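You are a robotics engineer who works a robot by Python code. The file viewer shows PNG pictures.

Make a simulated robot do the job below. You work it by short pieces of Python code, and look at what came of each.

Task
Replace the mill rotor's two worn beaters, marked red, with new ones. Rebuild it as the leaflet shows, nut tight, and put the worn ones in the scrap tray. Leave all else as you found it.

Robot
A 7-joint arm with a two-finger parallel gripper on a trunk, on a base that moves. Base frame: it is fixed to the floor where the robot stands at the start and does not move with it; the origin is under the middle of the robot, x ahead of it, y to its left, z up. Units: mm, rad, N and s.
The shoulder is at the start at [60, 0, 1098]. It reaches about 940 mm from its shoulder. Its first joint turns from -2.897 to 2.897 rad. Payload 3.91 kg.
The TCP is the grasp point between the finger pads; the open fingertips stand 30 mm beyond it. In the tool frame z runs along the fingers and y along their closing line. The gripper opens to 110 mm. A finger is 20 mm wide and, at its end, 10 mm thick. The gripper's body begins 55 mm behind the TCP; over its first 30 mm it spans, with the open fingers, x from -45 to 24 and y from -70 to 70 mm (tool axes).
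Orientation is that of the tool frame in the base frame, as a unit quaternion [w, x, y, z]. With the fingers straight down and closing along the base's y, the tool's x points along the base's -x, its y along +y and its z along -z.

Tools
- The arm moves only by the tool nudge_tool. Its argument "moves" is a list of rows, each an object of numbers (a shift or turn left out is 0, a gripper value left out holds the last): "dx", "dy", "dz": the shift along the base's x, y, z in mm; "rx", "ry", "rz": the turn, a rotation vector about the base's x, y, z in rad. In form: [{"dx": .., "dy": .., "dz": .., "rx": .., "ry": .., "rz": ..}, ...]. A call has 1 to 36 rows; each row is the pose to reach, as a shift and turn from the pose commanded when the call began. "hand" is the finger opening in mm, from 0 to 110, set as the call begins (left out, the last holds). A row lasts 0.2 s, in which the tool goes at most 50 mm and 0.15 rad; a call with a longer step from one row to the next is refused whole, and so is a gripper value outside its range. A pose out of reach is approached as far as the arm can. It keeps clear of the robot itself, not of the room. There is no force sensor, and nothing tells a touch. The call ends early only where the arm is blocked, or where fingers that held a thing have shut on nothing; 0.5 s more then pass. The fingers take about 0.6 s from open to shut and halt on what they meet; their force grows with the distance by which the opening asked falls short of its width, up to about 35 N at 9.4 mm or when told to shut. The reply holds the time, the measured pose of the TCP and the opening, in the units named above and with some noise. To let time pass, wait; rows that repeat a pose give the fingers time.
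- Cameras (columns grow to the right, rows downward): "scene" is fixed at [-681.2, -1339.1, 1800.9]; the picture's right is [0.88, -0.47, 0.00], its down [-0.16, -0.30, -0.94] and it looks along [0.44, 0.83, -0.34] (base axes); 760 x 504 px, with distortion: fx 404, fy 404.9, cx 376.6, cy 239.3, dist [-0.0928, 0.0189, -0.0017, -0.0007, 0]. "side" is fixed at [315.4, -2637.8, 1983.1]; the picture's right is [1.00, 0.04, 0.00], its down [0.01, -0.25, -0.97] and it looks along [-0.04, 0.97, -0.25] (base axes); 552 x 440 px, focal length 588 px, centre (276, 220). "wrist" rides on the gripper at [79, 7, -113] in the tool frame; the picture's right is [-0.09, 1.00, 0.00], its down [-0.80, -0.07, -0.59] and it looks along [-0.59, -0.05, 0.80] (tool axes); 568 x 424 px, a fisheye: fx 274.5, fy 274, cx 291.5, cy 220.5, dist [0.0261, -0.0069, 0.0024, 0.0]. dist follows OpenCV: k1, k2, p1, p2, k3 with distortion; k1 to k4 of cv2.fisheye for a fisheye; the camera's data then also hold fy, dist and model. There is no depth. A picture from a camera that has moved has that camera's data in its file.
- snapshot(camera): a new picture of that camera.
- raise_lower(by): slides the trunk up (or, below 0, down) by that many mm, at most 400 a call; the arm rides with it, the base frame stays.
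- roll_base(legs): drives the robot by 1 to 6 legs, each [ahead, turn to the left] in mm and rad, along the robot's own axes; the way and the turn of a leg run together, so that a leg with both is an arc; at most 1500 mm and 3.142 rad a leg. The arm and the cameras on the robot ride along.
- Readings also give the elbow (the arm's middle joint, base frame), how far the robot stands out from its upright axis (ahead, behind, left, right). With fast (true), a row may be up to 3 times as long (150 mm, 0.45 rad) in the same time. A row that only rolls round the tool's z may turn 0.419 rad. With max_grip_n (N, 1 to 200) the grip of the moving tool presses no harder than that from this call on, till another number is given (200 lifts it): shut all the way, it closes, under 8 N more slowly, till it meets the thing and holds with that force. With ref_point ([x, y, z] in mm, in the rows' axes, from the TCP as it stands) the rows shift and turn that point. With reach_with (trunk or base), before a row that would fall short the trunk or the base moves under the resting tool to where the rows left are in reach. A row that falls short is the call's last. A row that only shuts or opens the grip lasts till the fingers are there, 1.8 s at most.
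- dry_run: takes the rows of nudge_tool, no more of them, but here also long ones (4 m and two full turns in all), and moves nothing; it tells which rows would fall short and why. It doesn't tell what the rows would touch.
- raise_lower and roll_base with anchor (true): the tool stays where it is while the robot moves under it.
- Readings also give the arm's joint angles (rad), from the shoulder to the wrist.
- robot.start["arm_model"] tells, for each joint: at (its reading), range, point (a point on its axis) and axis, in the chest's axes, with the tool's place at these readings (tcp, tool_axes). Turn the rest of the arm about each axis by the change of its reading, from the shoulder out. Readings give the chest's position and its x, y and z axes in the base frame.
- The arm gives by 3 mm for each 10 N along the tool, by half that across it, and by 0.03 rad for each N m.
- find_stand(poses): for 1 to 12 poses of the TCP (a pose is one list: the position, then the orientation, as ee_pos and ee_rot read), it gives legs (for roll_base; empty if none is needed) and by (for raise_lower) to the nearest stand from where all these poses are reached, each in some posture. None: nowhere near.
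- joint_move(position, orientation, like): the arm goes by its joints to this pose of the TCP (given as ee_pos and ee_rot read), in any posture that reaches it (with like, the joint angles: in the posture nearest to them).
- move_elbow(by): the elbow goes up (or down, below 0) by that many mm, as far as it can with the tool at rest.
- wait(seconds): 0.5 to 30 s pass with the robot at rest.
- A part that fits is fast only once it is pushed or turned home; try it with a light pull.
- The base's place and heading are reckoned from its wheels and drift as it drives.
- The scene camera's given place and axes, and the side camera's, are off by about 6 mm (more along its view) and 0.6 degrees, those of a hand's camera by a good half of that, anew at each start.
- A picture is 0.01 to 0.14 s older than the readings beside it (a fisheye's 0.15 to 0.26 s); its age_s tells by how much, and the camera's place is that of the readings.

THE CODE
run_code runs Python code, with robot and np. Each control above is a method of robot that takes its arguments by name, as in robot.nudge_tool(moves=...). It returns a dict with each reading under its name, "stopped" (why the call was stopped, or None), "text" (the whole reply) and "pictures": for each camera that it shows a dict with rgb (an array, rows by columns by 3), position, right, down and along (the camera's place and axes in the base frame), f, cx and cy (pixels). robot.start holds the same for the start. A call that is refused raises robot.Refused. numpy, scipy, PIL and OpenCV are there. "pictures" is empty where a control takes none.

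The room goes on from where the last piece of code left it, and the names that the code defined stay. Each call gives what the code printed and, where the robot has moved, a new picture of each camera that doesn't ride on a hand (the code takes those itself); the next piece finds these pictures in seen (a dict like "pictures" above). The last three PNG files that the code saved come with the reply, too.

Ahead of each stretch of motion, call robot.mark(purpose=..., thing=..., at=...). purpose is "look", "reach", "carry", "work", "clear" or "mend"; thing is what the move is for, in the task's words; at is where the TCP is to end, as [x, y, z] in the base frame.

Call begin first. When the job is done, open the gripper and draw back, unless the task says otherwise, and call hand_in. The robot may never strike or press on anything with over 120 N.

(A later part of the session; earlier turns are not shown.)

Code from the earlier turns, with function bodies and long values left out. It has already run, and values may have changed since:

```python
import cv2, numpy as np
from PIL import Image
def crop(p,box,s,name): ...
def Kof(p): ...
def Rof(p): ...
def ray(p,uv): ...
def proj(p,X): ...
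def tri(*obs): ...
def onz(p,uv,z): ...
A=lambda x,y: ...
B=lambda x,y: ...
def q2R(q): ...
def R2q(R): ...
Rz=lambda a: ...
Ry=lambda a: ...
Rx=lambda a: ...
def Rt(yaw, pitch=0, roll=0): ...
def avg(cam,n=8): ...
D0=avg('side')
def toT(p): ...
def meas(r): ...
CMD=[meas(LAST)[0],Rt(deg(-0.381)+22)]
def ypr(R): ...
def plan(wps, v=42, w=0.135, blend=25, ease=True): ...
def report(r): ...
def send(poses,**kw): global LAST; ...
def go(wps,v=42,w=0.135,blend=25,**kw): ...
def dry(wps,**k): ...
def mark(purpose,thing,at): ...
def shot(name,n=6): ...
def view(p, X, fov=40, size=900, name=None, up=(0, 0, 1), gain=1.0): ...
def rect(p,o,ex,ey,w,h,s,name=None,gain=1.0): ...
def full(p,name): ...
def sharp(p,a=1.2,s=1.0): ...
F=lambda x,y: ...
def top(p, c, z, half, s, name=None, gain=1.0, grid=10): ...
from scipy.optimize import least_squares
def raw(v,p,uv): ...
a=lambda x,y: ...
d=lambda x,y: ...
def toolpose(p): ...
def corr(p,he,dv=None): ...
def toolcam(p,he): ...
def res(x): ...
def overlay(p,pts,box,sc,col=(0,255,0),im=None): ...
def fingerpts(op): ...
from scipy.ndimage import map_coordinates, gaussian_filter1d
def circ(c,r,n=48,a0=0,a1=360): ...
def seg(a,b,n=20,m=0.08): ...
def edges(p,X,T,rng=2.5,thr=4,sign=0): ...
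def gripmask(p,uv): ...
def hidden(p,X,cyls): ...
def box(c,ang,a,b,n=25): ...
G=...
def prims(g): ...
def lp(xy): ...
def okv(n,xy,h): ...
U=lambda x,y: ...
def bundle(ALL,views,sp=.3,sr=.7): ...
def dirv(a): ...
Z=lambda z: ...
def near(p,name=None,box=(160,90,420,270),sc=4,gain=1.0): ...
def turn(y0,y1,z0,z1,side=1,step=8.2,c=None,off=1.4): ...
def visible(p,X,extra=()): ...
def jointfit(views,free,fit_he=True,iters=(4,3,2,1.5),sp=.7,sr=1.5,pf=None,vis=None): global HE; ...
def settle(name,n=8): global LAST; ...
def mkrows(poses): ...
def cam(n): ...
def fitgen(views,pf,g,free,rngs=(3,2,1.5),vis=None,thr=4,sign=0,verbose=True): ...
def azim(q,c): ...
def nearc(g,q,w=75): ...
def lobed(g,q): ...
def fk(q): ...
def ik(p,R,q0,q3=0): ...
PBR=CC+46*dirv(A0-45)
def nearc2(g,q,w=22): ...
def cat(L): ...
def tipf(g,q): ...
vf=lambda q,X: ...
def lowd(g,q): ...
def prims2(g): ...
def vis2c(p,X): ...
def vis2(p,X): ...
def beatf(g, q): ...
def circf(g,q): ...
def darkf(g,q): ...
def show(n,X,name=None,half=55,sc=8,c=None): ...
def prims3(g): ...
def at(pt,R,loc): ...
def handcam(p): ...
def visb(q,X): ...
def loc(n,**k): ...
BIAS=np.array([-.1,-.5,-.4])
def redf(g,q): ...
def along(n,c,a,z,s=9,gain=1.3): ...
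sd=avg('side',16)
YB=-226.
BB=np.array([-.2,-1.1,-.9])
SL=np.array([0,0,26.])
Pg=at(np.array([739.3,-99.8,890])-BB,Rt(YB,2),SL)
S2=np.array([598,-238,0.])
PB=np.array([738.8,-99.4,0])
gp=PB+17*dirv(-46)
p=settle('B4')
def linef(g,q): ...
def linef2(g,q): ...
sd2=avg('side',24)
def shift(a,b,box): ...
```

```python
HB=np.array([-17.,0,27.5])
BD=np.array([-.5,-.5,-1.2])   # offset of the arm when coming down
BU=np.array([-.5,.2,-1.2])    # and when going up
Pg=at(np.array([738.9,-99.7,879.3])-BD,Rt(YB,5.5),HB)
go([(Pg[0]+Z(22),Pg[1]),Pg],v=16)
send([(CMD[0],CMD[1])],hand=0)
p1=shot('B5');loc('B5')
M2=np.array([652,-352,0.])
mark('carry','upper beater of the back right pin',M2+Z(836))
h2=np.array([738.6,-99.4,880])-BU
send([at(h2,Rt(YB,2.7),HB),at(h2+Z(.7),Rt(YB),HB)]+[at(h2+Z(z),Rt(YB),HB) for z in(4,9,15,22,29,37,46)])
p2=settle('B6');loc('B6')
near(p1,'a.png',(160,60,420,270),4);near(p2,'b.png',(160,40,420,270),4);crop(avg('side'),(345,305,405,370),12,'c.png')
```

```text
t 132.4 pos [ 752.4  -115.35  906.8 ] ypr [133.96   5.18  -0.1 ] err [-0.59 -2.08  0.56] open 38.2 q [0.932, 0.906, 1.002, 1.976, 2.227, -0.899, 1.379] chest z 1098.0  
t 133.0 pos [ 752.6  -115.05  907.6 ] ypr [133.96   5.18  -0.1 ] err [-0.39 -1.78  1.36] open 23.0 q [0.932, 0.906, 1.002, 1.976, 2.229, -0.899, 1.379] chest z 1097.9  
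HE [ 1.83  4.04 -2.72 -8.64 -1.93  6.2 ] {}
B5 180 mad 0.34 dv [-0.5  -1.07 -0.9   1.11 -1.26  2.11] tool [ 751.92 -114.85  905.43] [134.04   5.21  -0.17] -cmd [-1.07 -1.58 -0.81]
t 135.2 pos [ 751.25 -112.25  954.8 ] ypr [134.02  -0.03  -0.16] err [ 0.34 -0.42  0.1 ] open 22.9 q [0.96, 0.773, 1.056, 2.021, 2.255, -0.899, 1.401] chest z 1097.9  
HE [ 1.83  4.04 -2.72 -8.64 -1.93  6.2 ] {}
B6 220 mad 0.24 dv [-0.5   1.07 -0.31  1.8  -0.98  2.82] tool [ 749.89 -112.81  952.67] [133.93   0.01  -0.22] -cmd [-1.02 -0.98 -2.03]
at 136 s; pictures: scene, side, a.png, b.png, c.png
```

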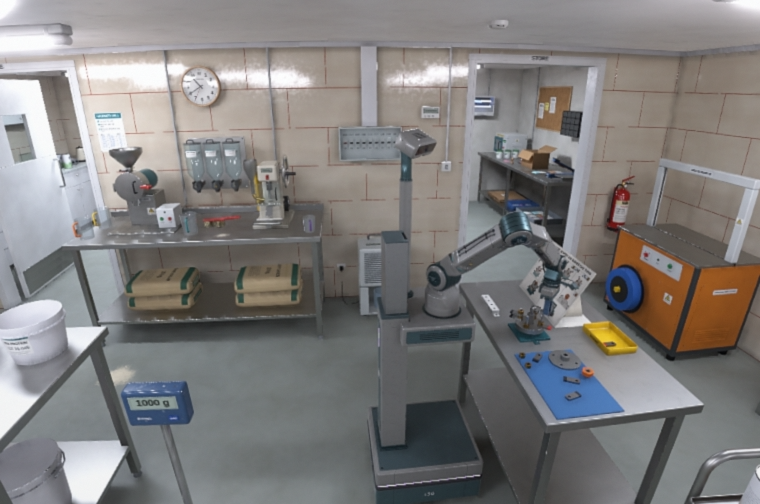

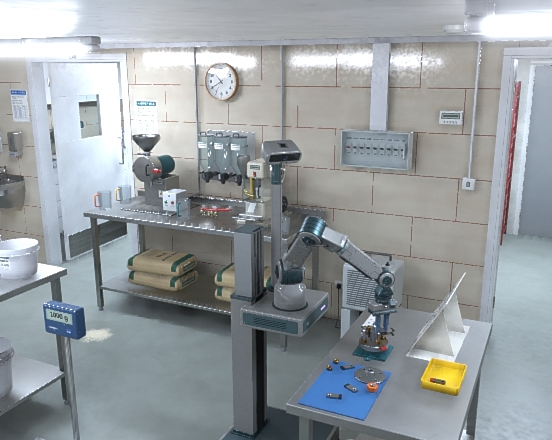

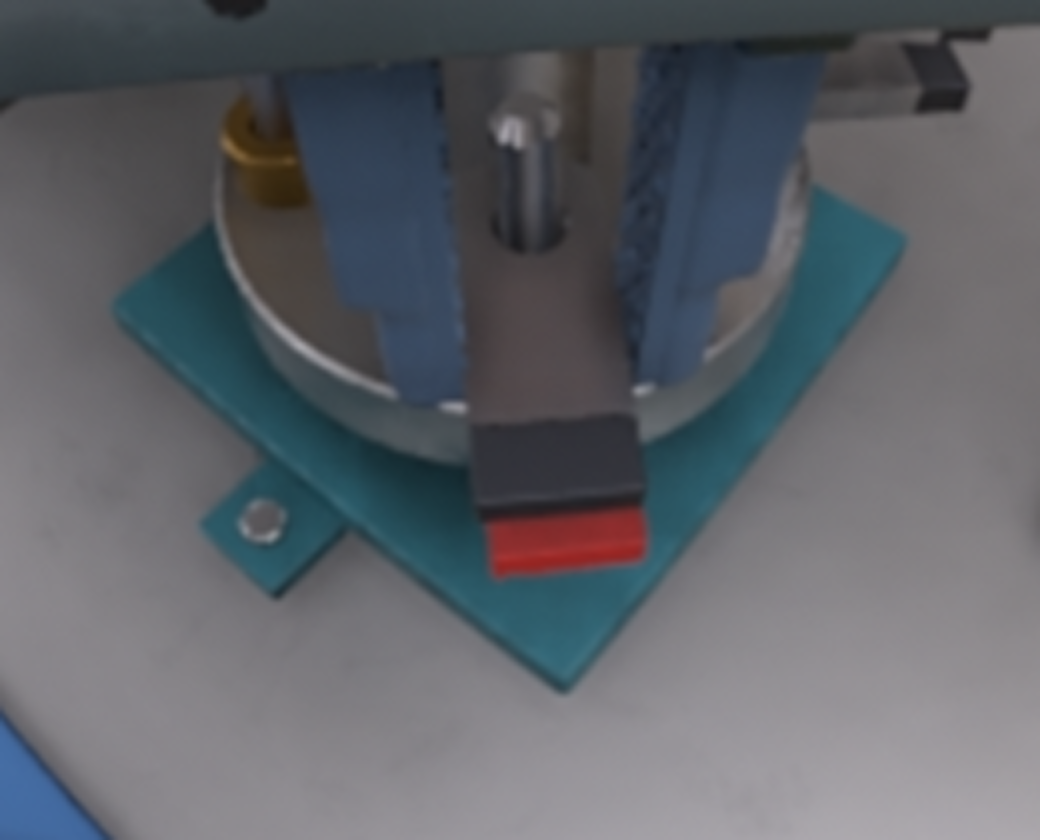

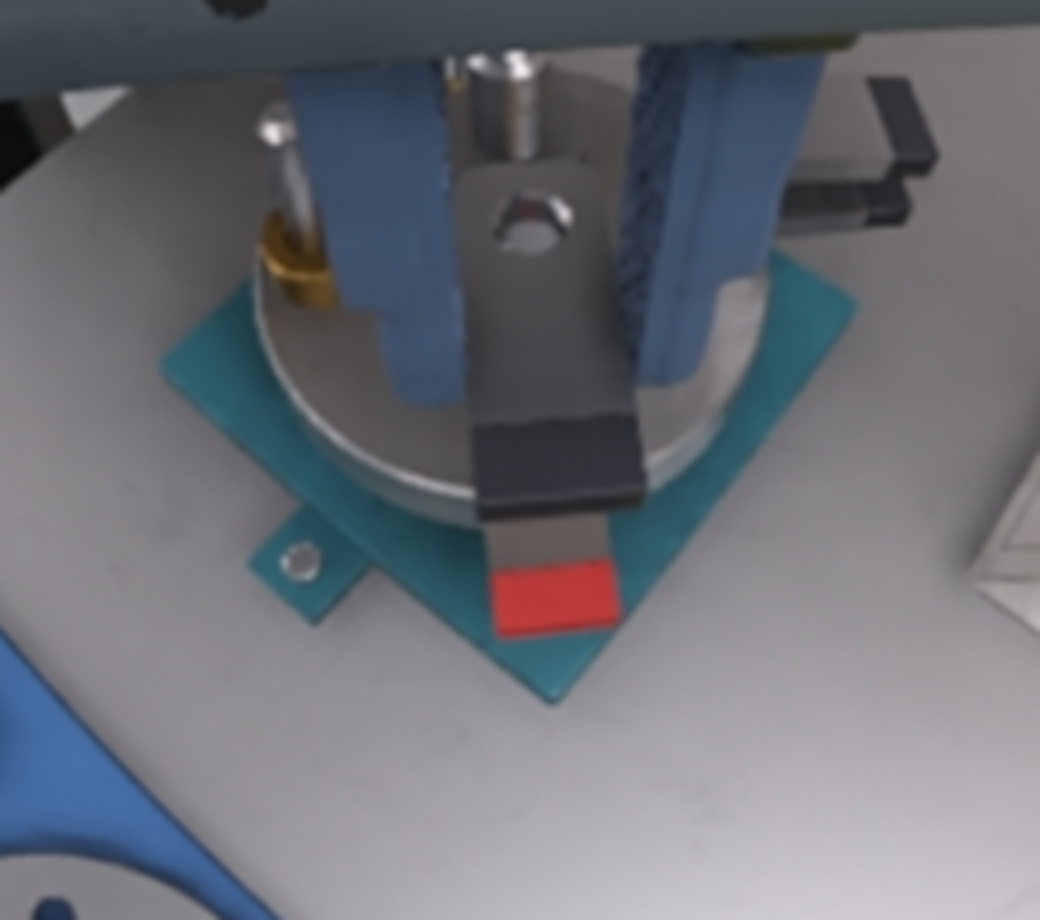

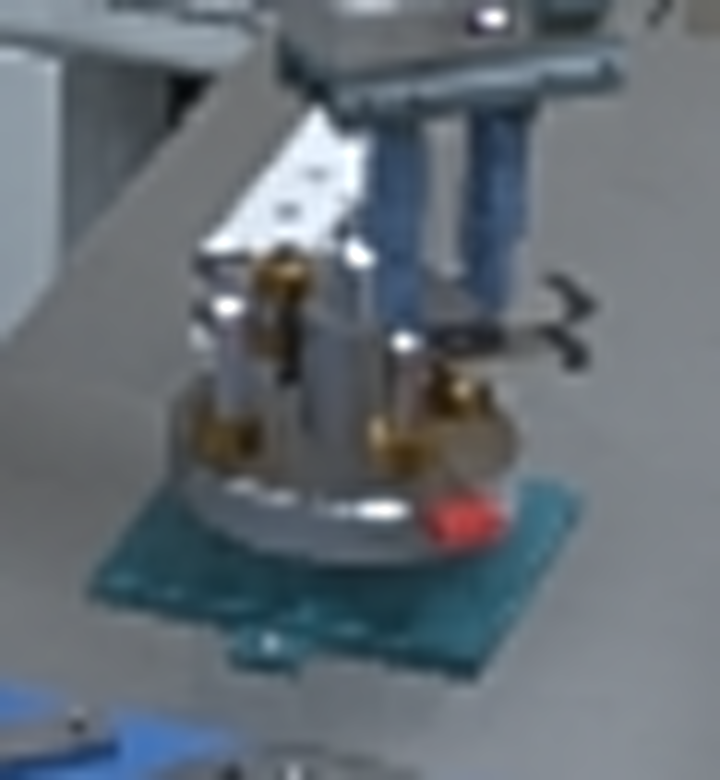

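```python
M2=np.array([653,-353,0.])
go([(CMD[0]+[-10,-45,2],Rt(YB)),(M2+[6,14,940],Rt(YB)),(M2+Z(850),Rt(YB),32),(M2+Z(836),Rt(YB),7)],blend=40)
print(toolpose(shot('tmp',1))[0])
mark('clear','upper beater of the back right pin',M2+Z(880))
send([(CMD[0],CMD[1])],hand=38)
p=shot('M2');full(p,'b.png')
mark('reach','lower bush on the back right pin',PB+Z(893))
go([(M2+Z(890),Rt(YB),30),(M2+[25,70,952],Rt(YB)),(PB+Z(952)-BIAS,Rt(YB))],blend=30)
p=settle('B7');loc('B7')
near(p,'c.png',(160,40,420,270),4)
g=fitgen(['B7'],circf,dict(u=PB[0],v=PB[1],z=874,r=11.8),list('uvr'),rngs=(3,2,1));
X=prims3(G)[0];Image.fromarray(overlay(cam('B7'),X[vis2(cam('B7'),X)],(60,0,508,280),3.3)[::-1,::-1]).save('a.png')
```

```text
t 138.3 pos [ 651.49 -355.43  839.2 ] ypr [133.76  -0.16   0.03] err [-1.51 -2.43  3.2 ] open 22.9 q [1.393, 0.993, 0.853, 1.97, 2.0, -0.766, 0.981] chest z 1097.5  
[ 652.9  -353.92  839.02]
t 138.9 pos [ 651.65 -355.04  836.3 ] ypr [133.76  -0.22   0.13] err [-1.35 -2.04  0.3 ] open 38.1 q [1.388, 0.995, 0.846, 1.972, 1.991, -0.761, 0.988] chest z 1097.9  
t 141.3 pos [740.64 -97.99 952.7 ] ypr [133.86  -0.13   0.19] err [1.74 0.91 0.3 ] open 38.1 q [0.944, 0.75, 1.058, 2.068, 2.25, -0.876, 1.452] chest z 1098.8  
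HE [ 1.83  4.04 -2.72 -8.64 -1.93  6.2 ] {}
B7 224 mad 0.14 dv [ 0.42 -0.18 -0.84 -0.04 -0.56  0.85] tool [738.61 -98.79 951.77] [133.83  -0.16  -0.04] -cmd [-0.29  0.11 -0.63]
{'u': 738.76, 'v': -100.09, 'r': 11.88} n [34] mad 0.17
at 142 s; pictures: scene, side, b.png, c.png, a.png
```

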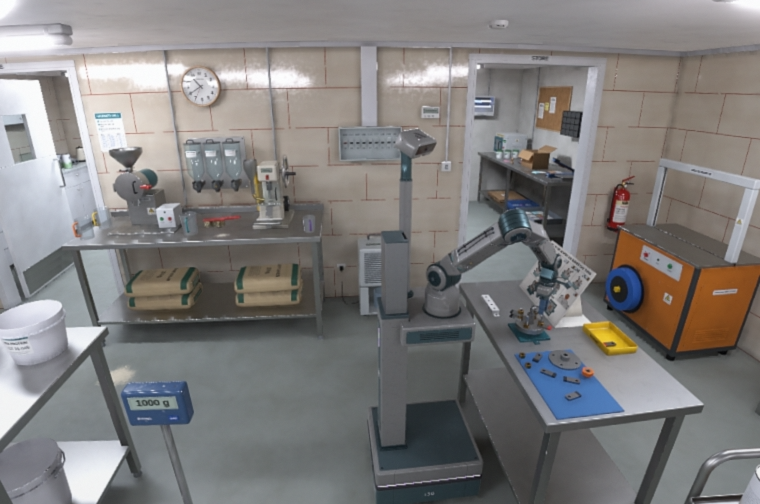

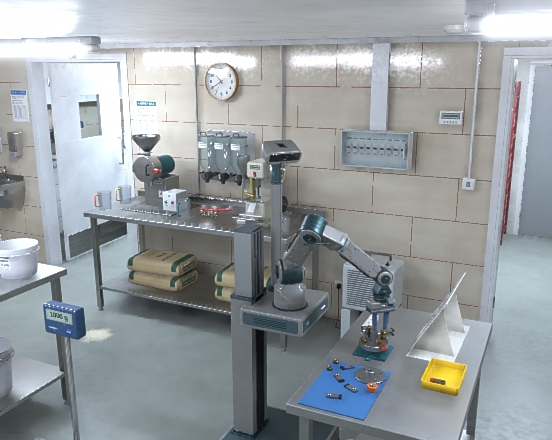

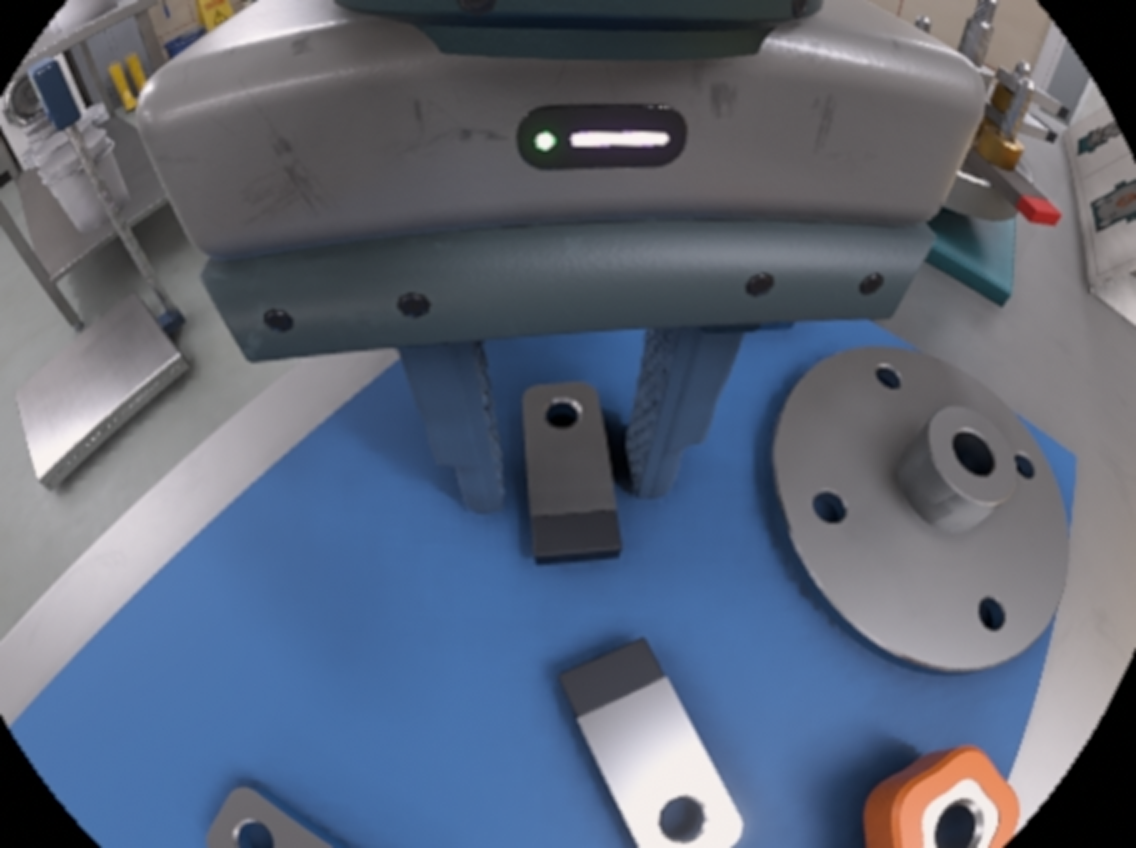

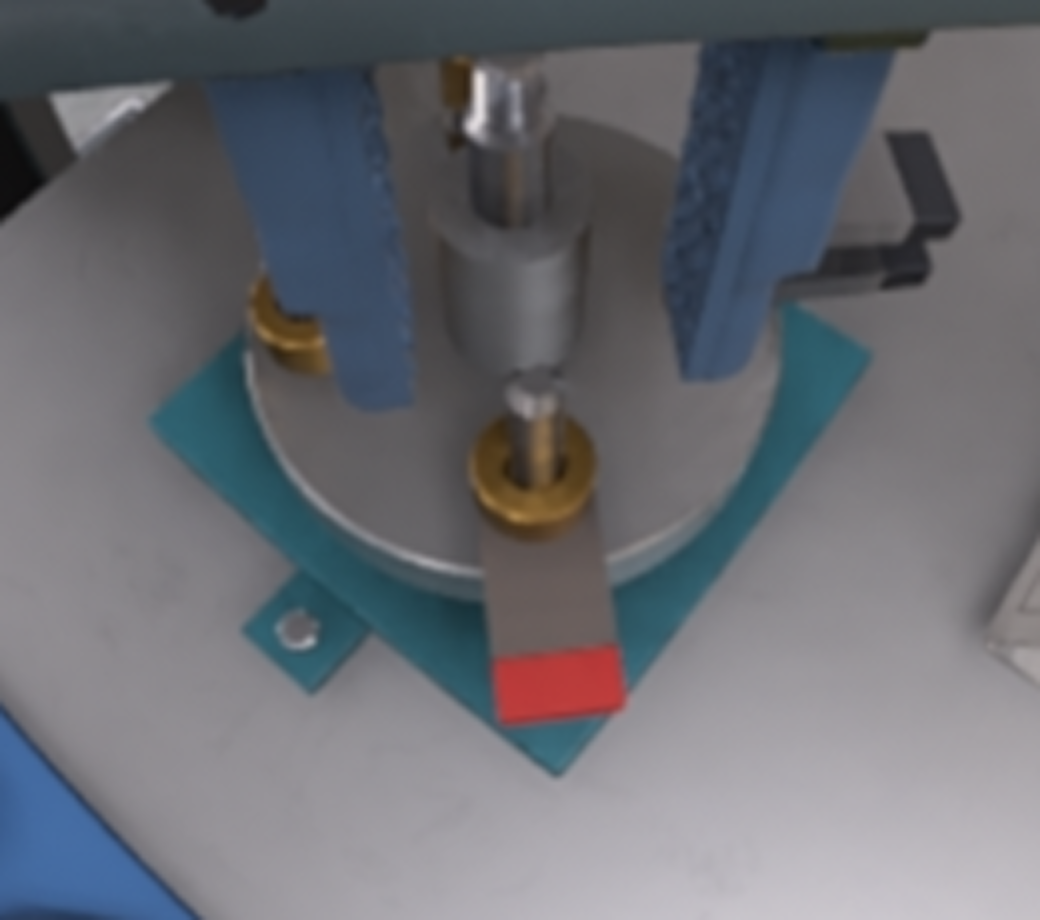

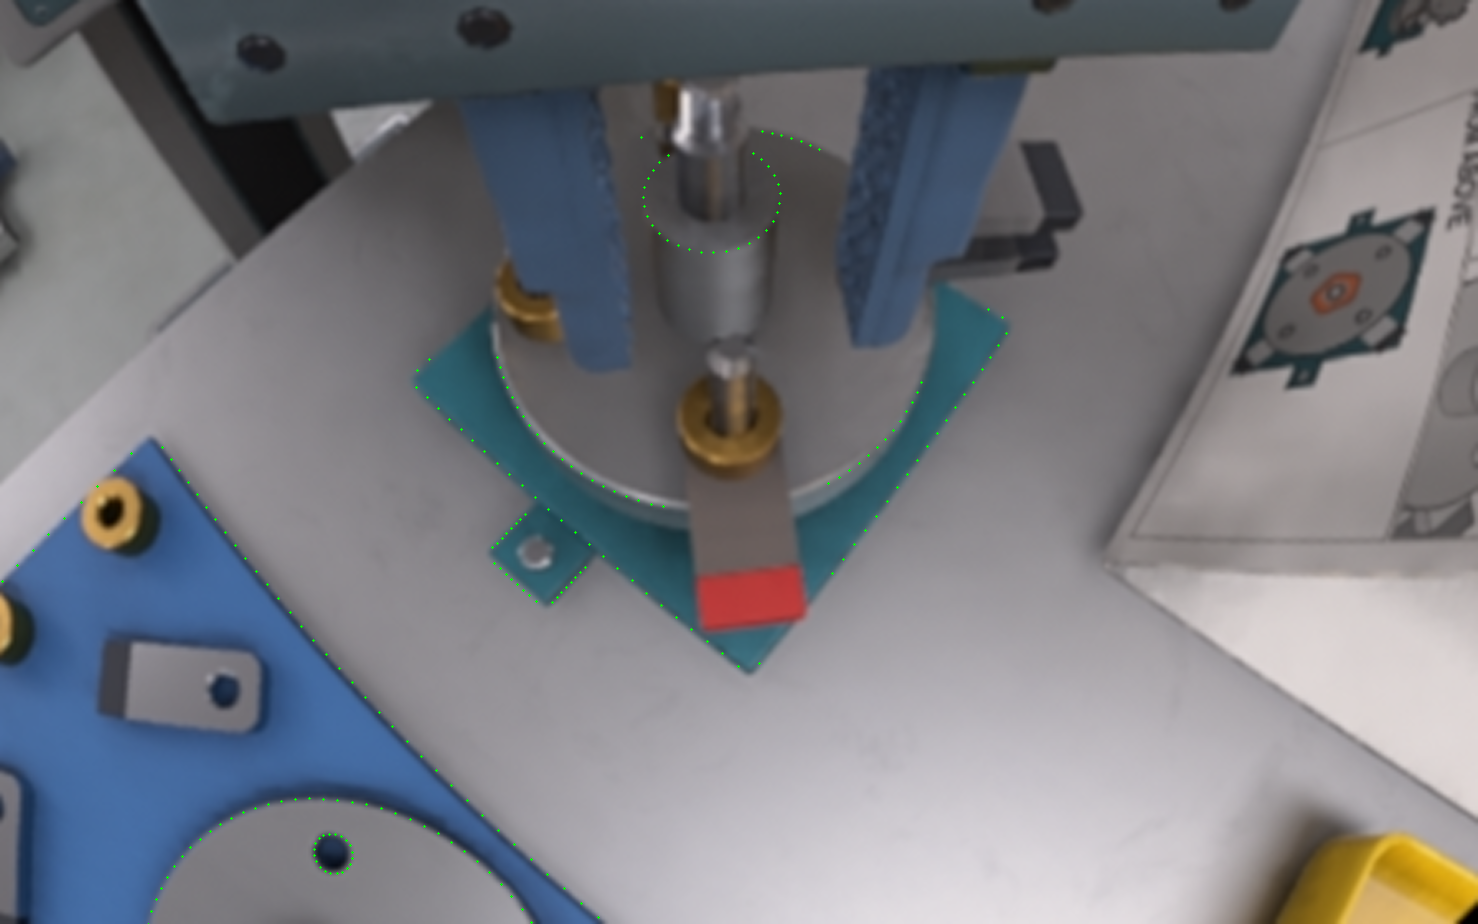

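```python
BD=np.array([-.6,-.6,-1.0])
go([(np.array([738.7,-99.7,892.3])-BD,Rt(YB))],v=17)
send([(CMD[0],CMD[1])],hand=0)
p=shot('B8');loc('B8');near(p,'a.png',(160,60,420,270),4)
S3=np.array([598,-395,0.])
mark('carry','lower bush of the back right pin',S3+Z(837))
send([(np.array([738.6,-99.4,892.3+z])-BU,Rt(YB)) for z in(3,9,16,24,32,40,50,61)])
p=settle('B9');loc('B9');near(p,'b.png',(160,40,420,270),4);
```

```text
t 143.2 pos [738.72 -97.79 892.8 ] ypr [133.86  -0.16   0.03] err [-0.58  1.31 -0.5 ] open 38.1 q [0.862, 0.845, 0.937, 2.084, 2.107, -0.78, 1.553] chest z 1097.4  
t 143.8 pos [738.76 -97.88 892.9 ] ypr [133.86  -0.16   0.03] err [-0.54  1.22 -0.4 ] open 22.4 q [0.864, 0.845, 0.937, 2.084, 2.107, -0.78, 1.553] chest z 1097.4  
HE [ 1.83  4.04 -2.72 -8.64 -1.93  6.2 ] {}
B8 199 mad 0.26 dv [ 0.39 -0.36 -1.58  1.42 -0.42  0.59] tool [738.5  -97.89 892.4 ] [133.9   -0.12  -0.11] -cmd [-0.8   1.21 -0.9 ]
t 145.8 pos [ 738.27 -100.13  955.3 ] ypr [133.86  -0.32   0.06] err [-0.83 -0.53  0.8 ] open 22.4 q [0.955, 0.742, 1.065, 2.068, 2.258, -0.878, 1.438] chest z 1097.4  
HE [ 1.83  4.04 -2.72 -8.64 -1.93  6.2 ] {}
B9 218 mad 0.21 dv [-0.14 -0.94 -0.96  0.95 -1.51  2.08] tool [738.37 -99.97 954.87] [133.93  -0.06  -0.04] -cmd [-0.73 -0.37  0.37]
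at 146 s; pictures: scene, side, a.png, b.png
```

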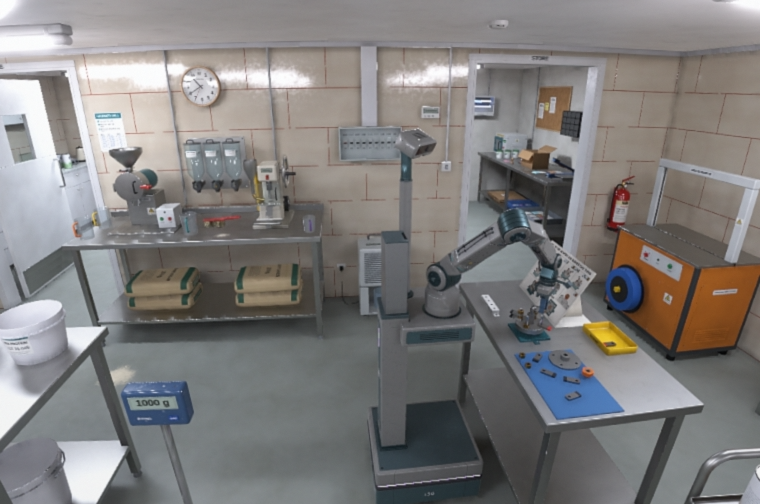

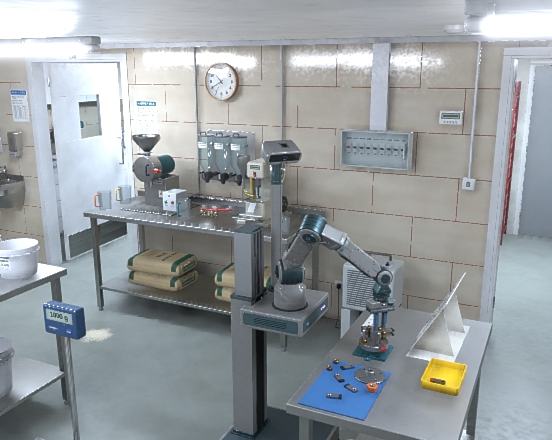

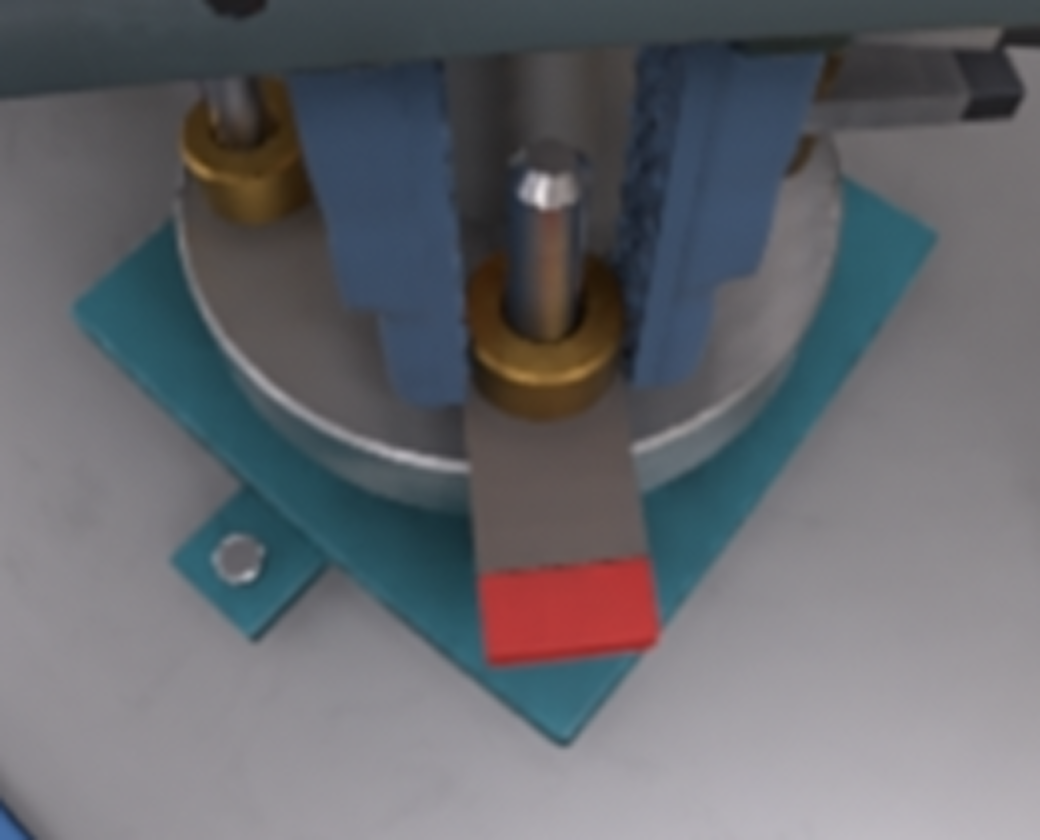

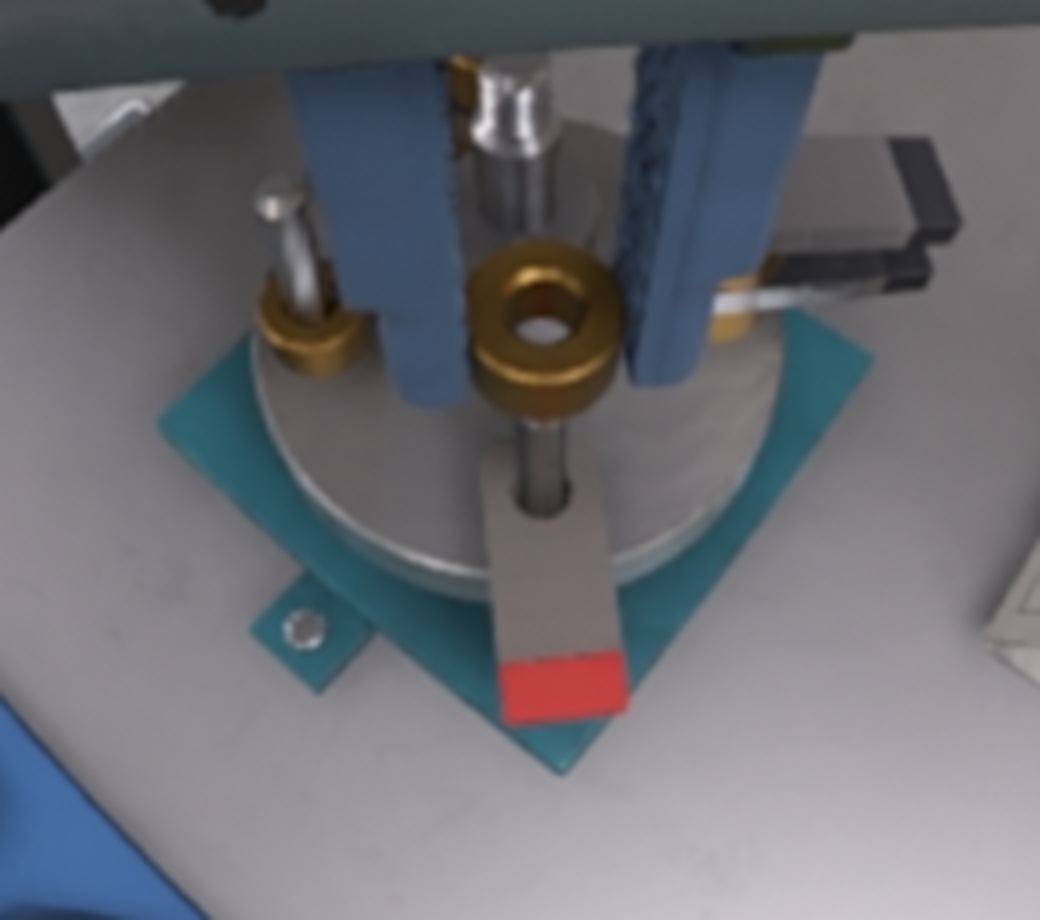

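```python
go([(CMD[0]+[-15,-45,2],Rt(YB)),(S3+[8,14,940],Rt(YB)),(S3+Z(850),Rt(YB),32),(S3+Z(836.5),Rt(YB),7)],blend=40)
print(toolpose(shot('tmp',1))[0])
mark('clear','lower bush of the back right pin',S3+Z(880))
send([(CMD[0],CMD[1])],hand=38)
p=shot('S3');full(p,'b.png')
gp=PB+17*dirv(-46)
mark('reach','worn beater on the back right pin',gp+Z(883))
go([(S3+Z(890),Rt(YB),30),(S3+[40,70,952],Rt(YB)),(gp+Z(952)-BIAS,Rt(YB,2))],blend=30)
p=settle('B10');loc('B10')
near(p,'a.png',(160,40,420,270),4)
sd3=avg('side',24)
def shift(a,b,box,ch=None):
    x0,y0,x1,y1=box
    f=(lambda x:cv2.cvtColor(x['rgb'],cv2.COLOR_RGB2GRAY).astype(float)) if ch is None else (lambda x:x['rgb']@np.array(ch,float))
    ga,gb=f(a),f(b);yy,xx=np.mgrid[y0:y1,x0:x1]
    return least_squares(lambda x:(map_coordinates(gb,[yy+x[1],xx+x[0]],order=3)*x[2]-ga[y0:y1,x0:x1]).ravel(),[0.01,0.01,1]).x
print('BR red',shift(D0,sd3,(378,344,390,353),(1,-1,0)),shift(D0,sd2,(378,344,390,353),(1,-1,0)),'FR red',shift(D0,sd,(348,335,362,345),(1,-1,0)))
for n in ['B6','B7','B8','B9','B10']:
    g=fitgen([n],linef2,dict(s=35,z=860,a=-46),['s','a'],verbose=False);q=cam(n)
    print(n,round(g['s'],2),round(g['a'],1),'slope %.2f'%(((q['position']-PBR)@dirv(-46)-35)/(q['position'][2]-860)))
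```

```text
t 149.2 pos [ 595.79 -396.7   838.8 ] ypr [133.76  -0.32   0.06] err [-2.21 -1.7   2.3 ] open 22.4 q [1.545, 0.979, 0.845, 1.997, 1.99, -0.75, 0.848] chest z 1096.9  
[ 596.03 -396.94  837.91]
t 149.7 pos [ 597.25 -395.78  835.9 ] ypr [133.76  -0.32   0.06] err [-0.75 -0.78 -0.6 ] open 38.4 q [1.539, 0.983, 0.841, 1.997, 1.984, -0.745, 0.855] chest z 1096.6  
t 152.4 pos [ 750.19 -112.03  952.1 ] ypr [134.02   1.78  -0.18] err [-0.52 -0.9  -0.3 ] open 38.2 q [0.969, 0.794, 1.07, 2.005, 2.276, -0.925, 1.379] chest z 1098.0  
HE [ 1.83  4.04 -2.72 -8.64 -1.93  6.2 ] {}
B10 224 mad 0.23 dv [-1.74 -0.05 -1.51  0.9  -0.18  2.97] tool [ 749.52 -112.45  951.57] [134.04   1.92  -0.31] -cmd [-1.19 -1.32 -0.83]
BR red [-0.03  0.33  0.84] [-0.07  0.    1.01] FR red [-0.09  0.22  0.83]
B6 34.46 -45.6 slope 0.30
B7 34.35 -44.8 slope 0.22
B8 34.39 -45.3 slope 0.30
B9 35.28 -45.0 slope 0.22
B10 35.72 -45.1 slope 0.32
at 153 s; pictures: scene, side, b.png, a.png
```

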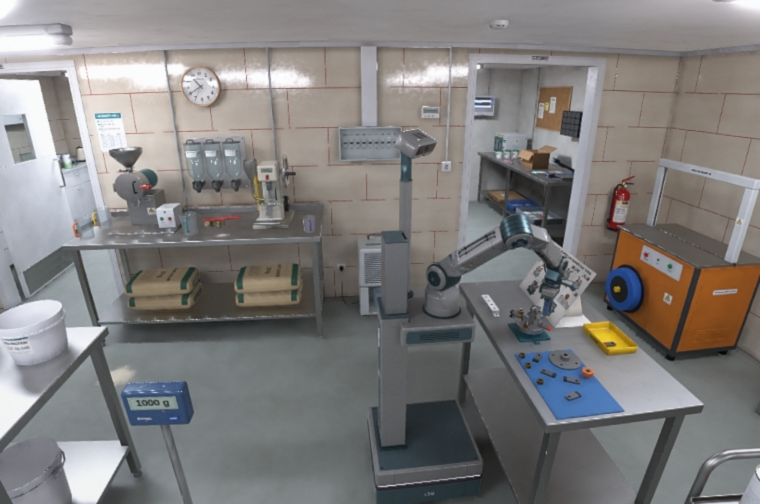

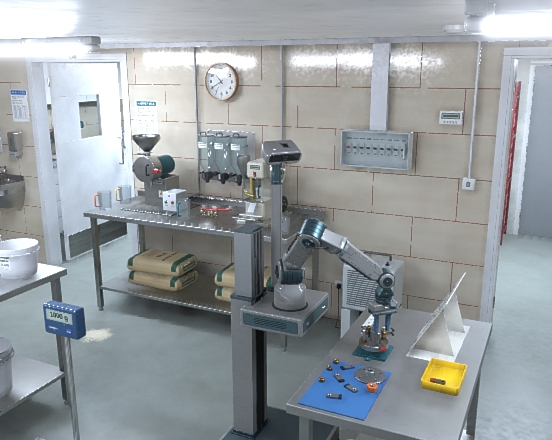

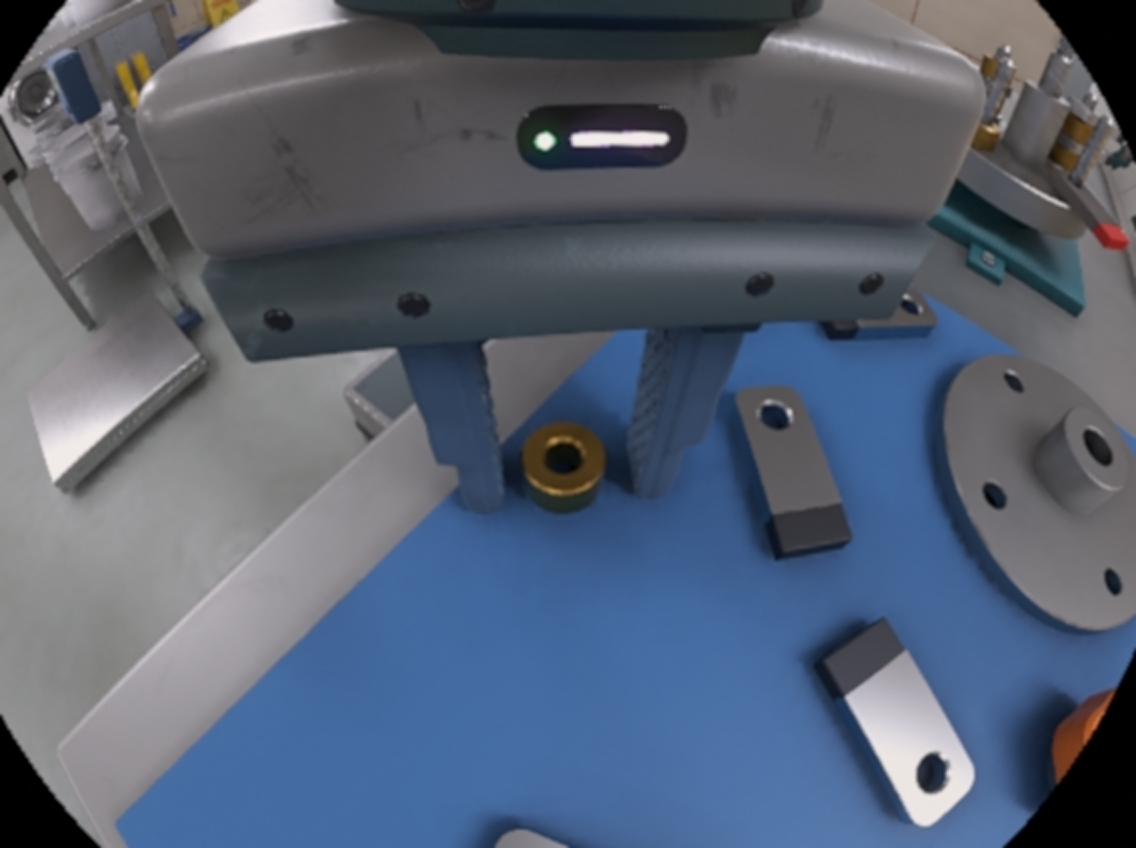

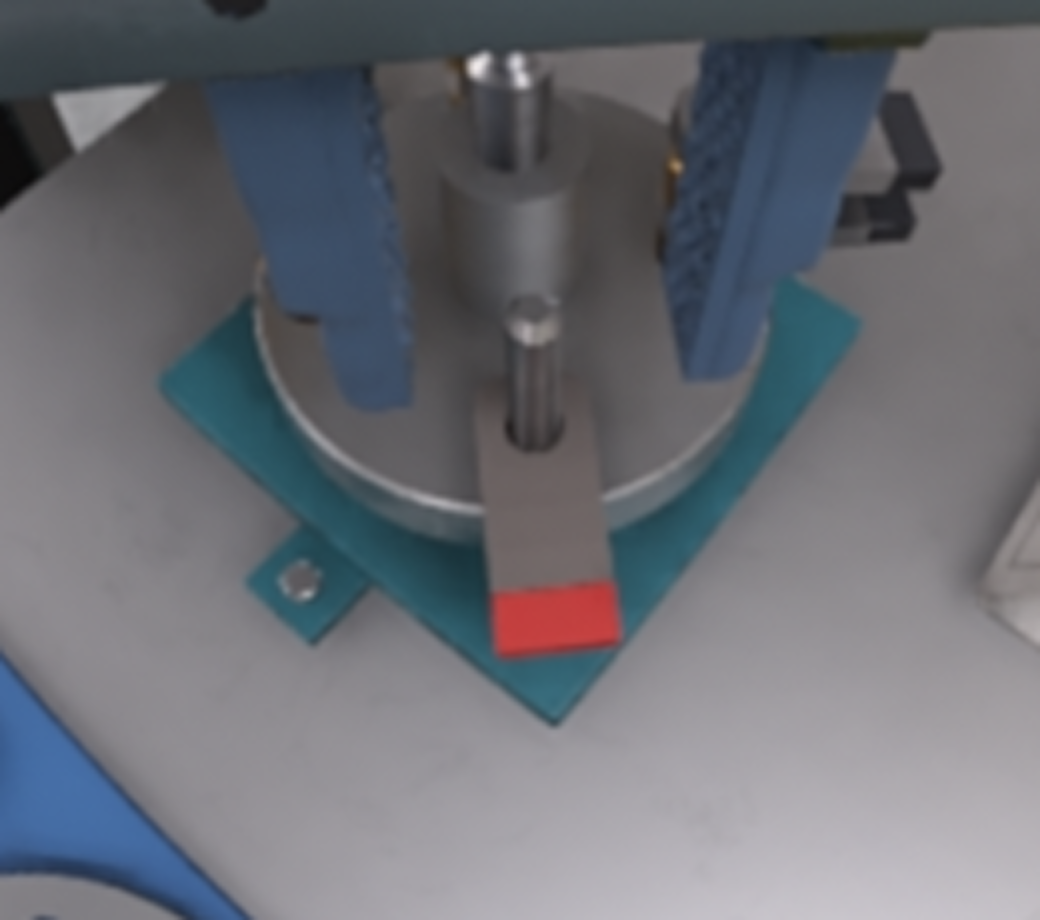

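```python
HB2=np.array([-19.,0,27.5]);YW=-225.3
BD=np.array([-.8,-.4,-.9])
Pg=at(np.array([738.8,-99.6,856.8])-BD,Rt(YW,4.5),HB2)
go([(Pg[0]+Z(22),Pg[1]),(Pg[0],Pg[1],12)],v=20)
send([(CMD[0],CMD[1])],hand=0)
p1=shot('B11');loc('B11')
TR2=np.array([1008,-158,0.])
mark('carry','worn beater',TR2+Z(837))
h2=np.array([738.6,-99.4,857.6])-BU
send([at(h2,Rt(YW,2.2),HB2),at(h2+Z(.7),Rt(YW),HB2)]+[at(h2+Z(z),Rt(YW),HB2) for z in(4,9,15,22,29,37,46,56,68)])
p2=settle('B12');loc('B12')
near(p1,'a.png',(160,60,420,270),4);near(p2,'b.png',(160,40,420,270),4);crop(avg('side'),(345,305,405,370),12,'c.png')
```

```text
t 154.5 pos [ 754.05 -114.9   882.9 ] ypr [134.68   4.7   -0.03] err [-0.39 -0.7  -0.72] open 38.2 q [0.894, 0.93, 0.944, 1.974, 2.192, -0.852, 1.391] chest z 1098.0  
t 155.0 pos [ 754.1  -114.76  883.  ] ypr [134.69   4.61  -0.1 ] err [-0.34 -0.57 -0.62] open 23.5 q [0.894, 0.93, 0.944, 1.974, 2.192, -0.853, 1.391] chest z 1098.0  
HE [ 1.83  4.04 -2.72 -8.64 -1.93  6.2 ] {}
B11 175 mad 0.25 dv [-0.52 -0.22 -0.88  1.07 -0.28  0.76] tool [ 753.66 -114.74  881.88] [134.61   4.82  -0.14] -cmd [-0.78 -0.54 -1.75]
t 157.7 pos [ 751.63 -112.64  952.9 ] ypr [134.68  -0.16   0.03] err [-0.84  0.47 -1.4 ] open 23.5 q [0.958, 0.771, 1.054, 2.018, 2.255, -0.901, 1.388] chest z 1098.3  
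HE [ 1.83  4.04 -2.72 -8.64 -1.93  6.2 ] {}
B12 237 mad 0.22 dv [-0.17  0.26 -1.04  1.48 -0.96  1.8 ] tool [ 750.98 -113.55  953.65] [134.69  -0.07  -0.24] -cmd [-1.48 -0.44 -0.65]
at 158 s; pictures: scene, side, a.png, b.png, c.png
```

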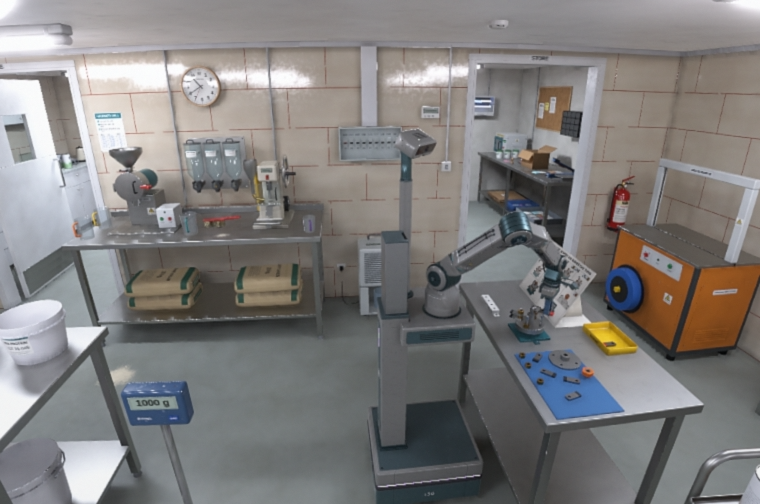

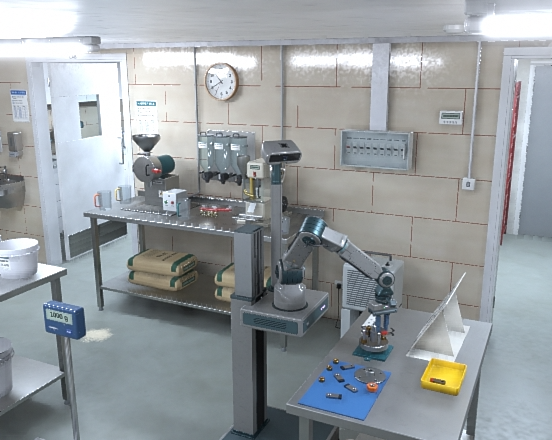

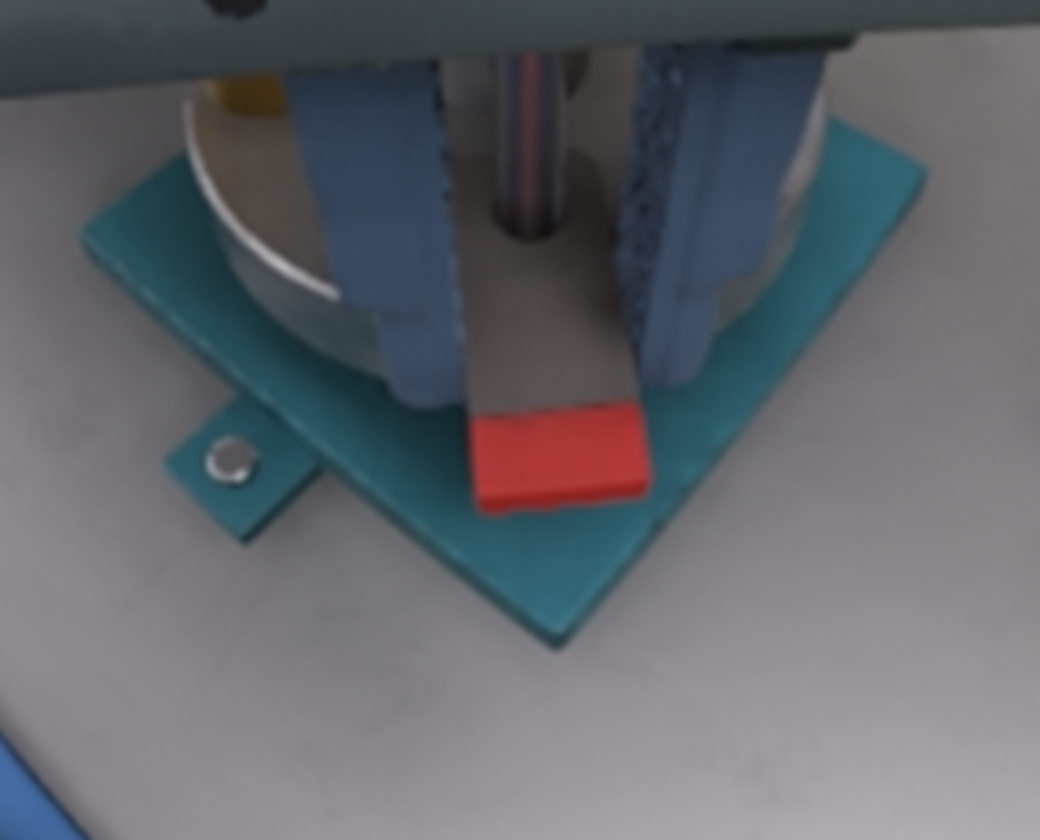

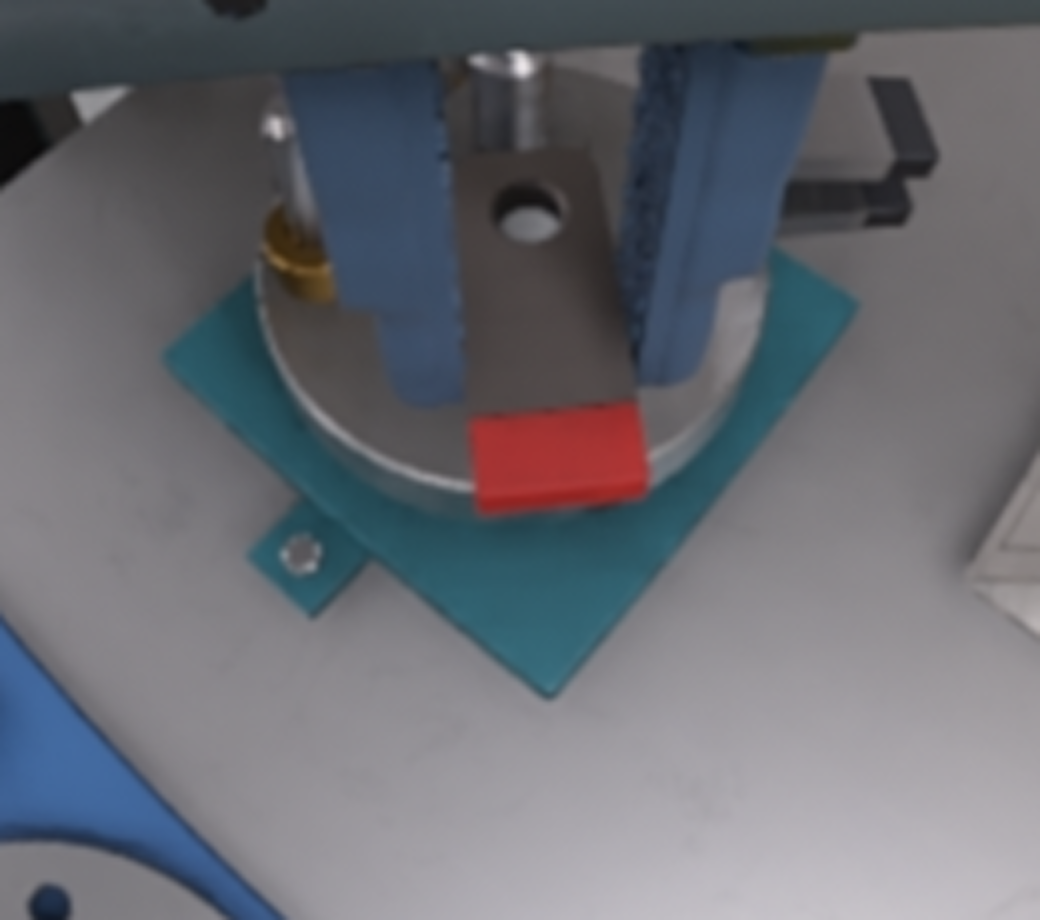

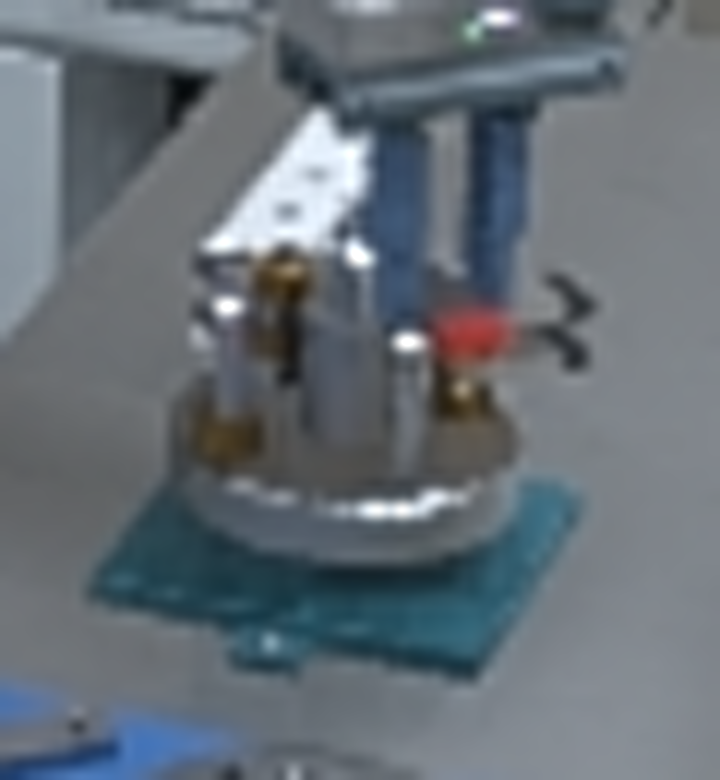

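```python
TR2=np.array([1008,-165,0.])
go([([830,-155,957],Rt(-210)),(TR2+Z(910),Rt(-182)),(TR2+Z(850),Rt(-182),26),(TR2+Z(835.5),Rt(-182),7)],blend=30)
mark('clear','worn beater',TR2+Z(900))
send([(CMD[0],CMD[1])],hand=38)
p=shot('T2');full(p,'a.png')
N2h=np.array([659,-491,0.]);N2a=13.5
gp=N2h+18*dirv(N2a)
mark('reach','new beater',gp+Z(836))
go([(TR2+Z(915),Rt(-182),30),([880,-300,925],Rt(-175)),(gp+Z(885),Rt(N2a-180))],blend=30)
p=settle('N2');loc('N2');full(p,'b.png')
BG=dict(w=24.2,L=46,b=11.8,rh=5.5)
gN2=fitgen(['N2'],beatf,dict(u=N2h[0],v=N2h[1],z=813,a=N2a,p=0,**BG),list('uva'),rngs=(6,4,2,1.2))
show('N2',beatf(gN2,None)[0],'c.png');
```

```text
t 160.8 pos [1008.63 -165.19  836.4 ] ypr [177.87  -0.14   0.09] err [ 0.63 -0.19  0.9 ] open 23.5 q [0.456, 1.471, 1.004, 0.693, 2.082, -1.299, 0.178] chest z 1098.7  
t 161.4 pos [1009.59 -164.91  831.9 ] ypr [177.87   0.11   0.02] err [ 1.59  0.09 -3.6 ] open 38.2 q [0.449, 1.478, 1.004, 0.674, 2.084, -1.307, 0.169] chest z 1098.6  
t 165.0 pos [ 675.36 -486.86  883.7 ] ypr [-166.26   -0.      0.  ] err [-1.15 -0.06 -1.3 ] open 38.2 q [1.508, 1.176, 1.065, 1.541, 2.028, -1.121, -0.414] chest z 1098.5  
HE [ 1.83  4.04 -2.72 -8.64 -1.93  6.2 ] {}
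N2 126 mad 0.38 dv [-1.54 -0.28 -1.13 -1.45 -0.32  2.07] tool [ 675.07 -487.57  883.47] [-166.21    0.06   -0.02] -cmd [-1.43 -0.77 -1.53]
{'u': 660.05, 'v': -490.1, 'a': 13.8} n [96] mad 0.19
at 165 s; pictures: scene, side, a.png, b.png, c.png
```

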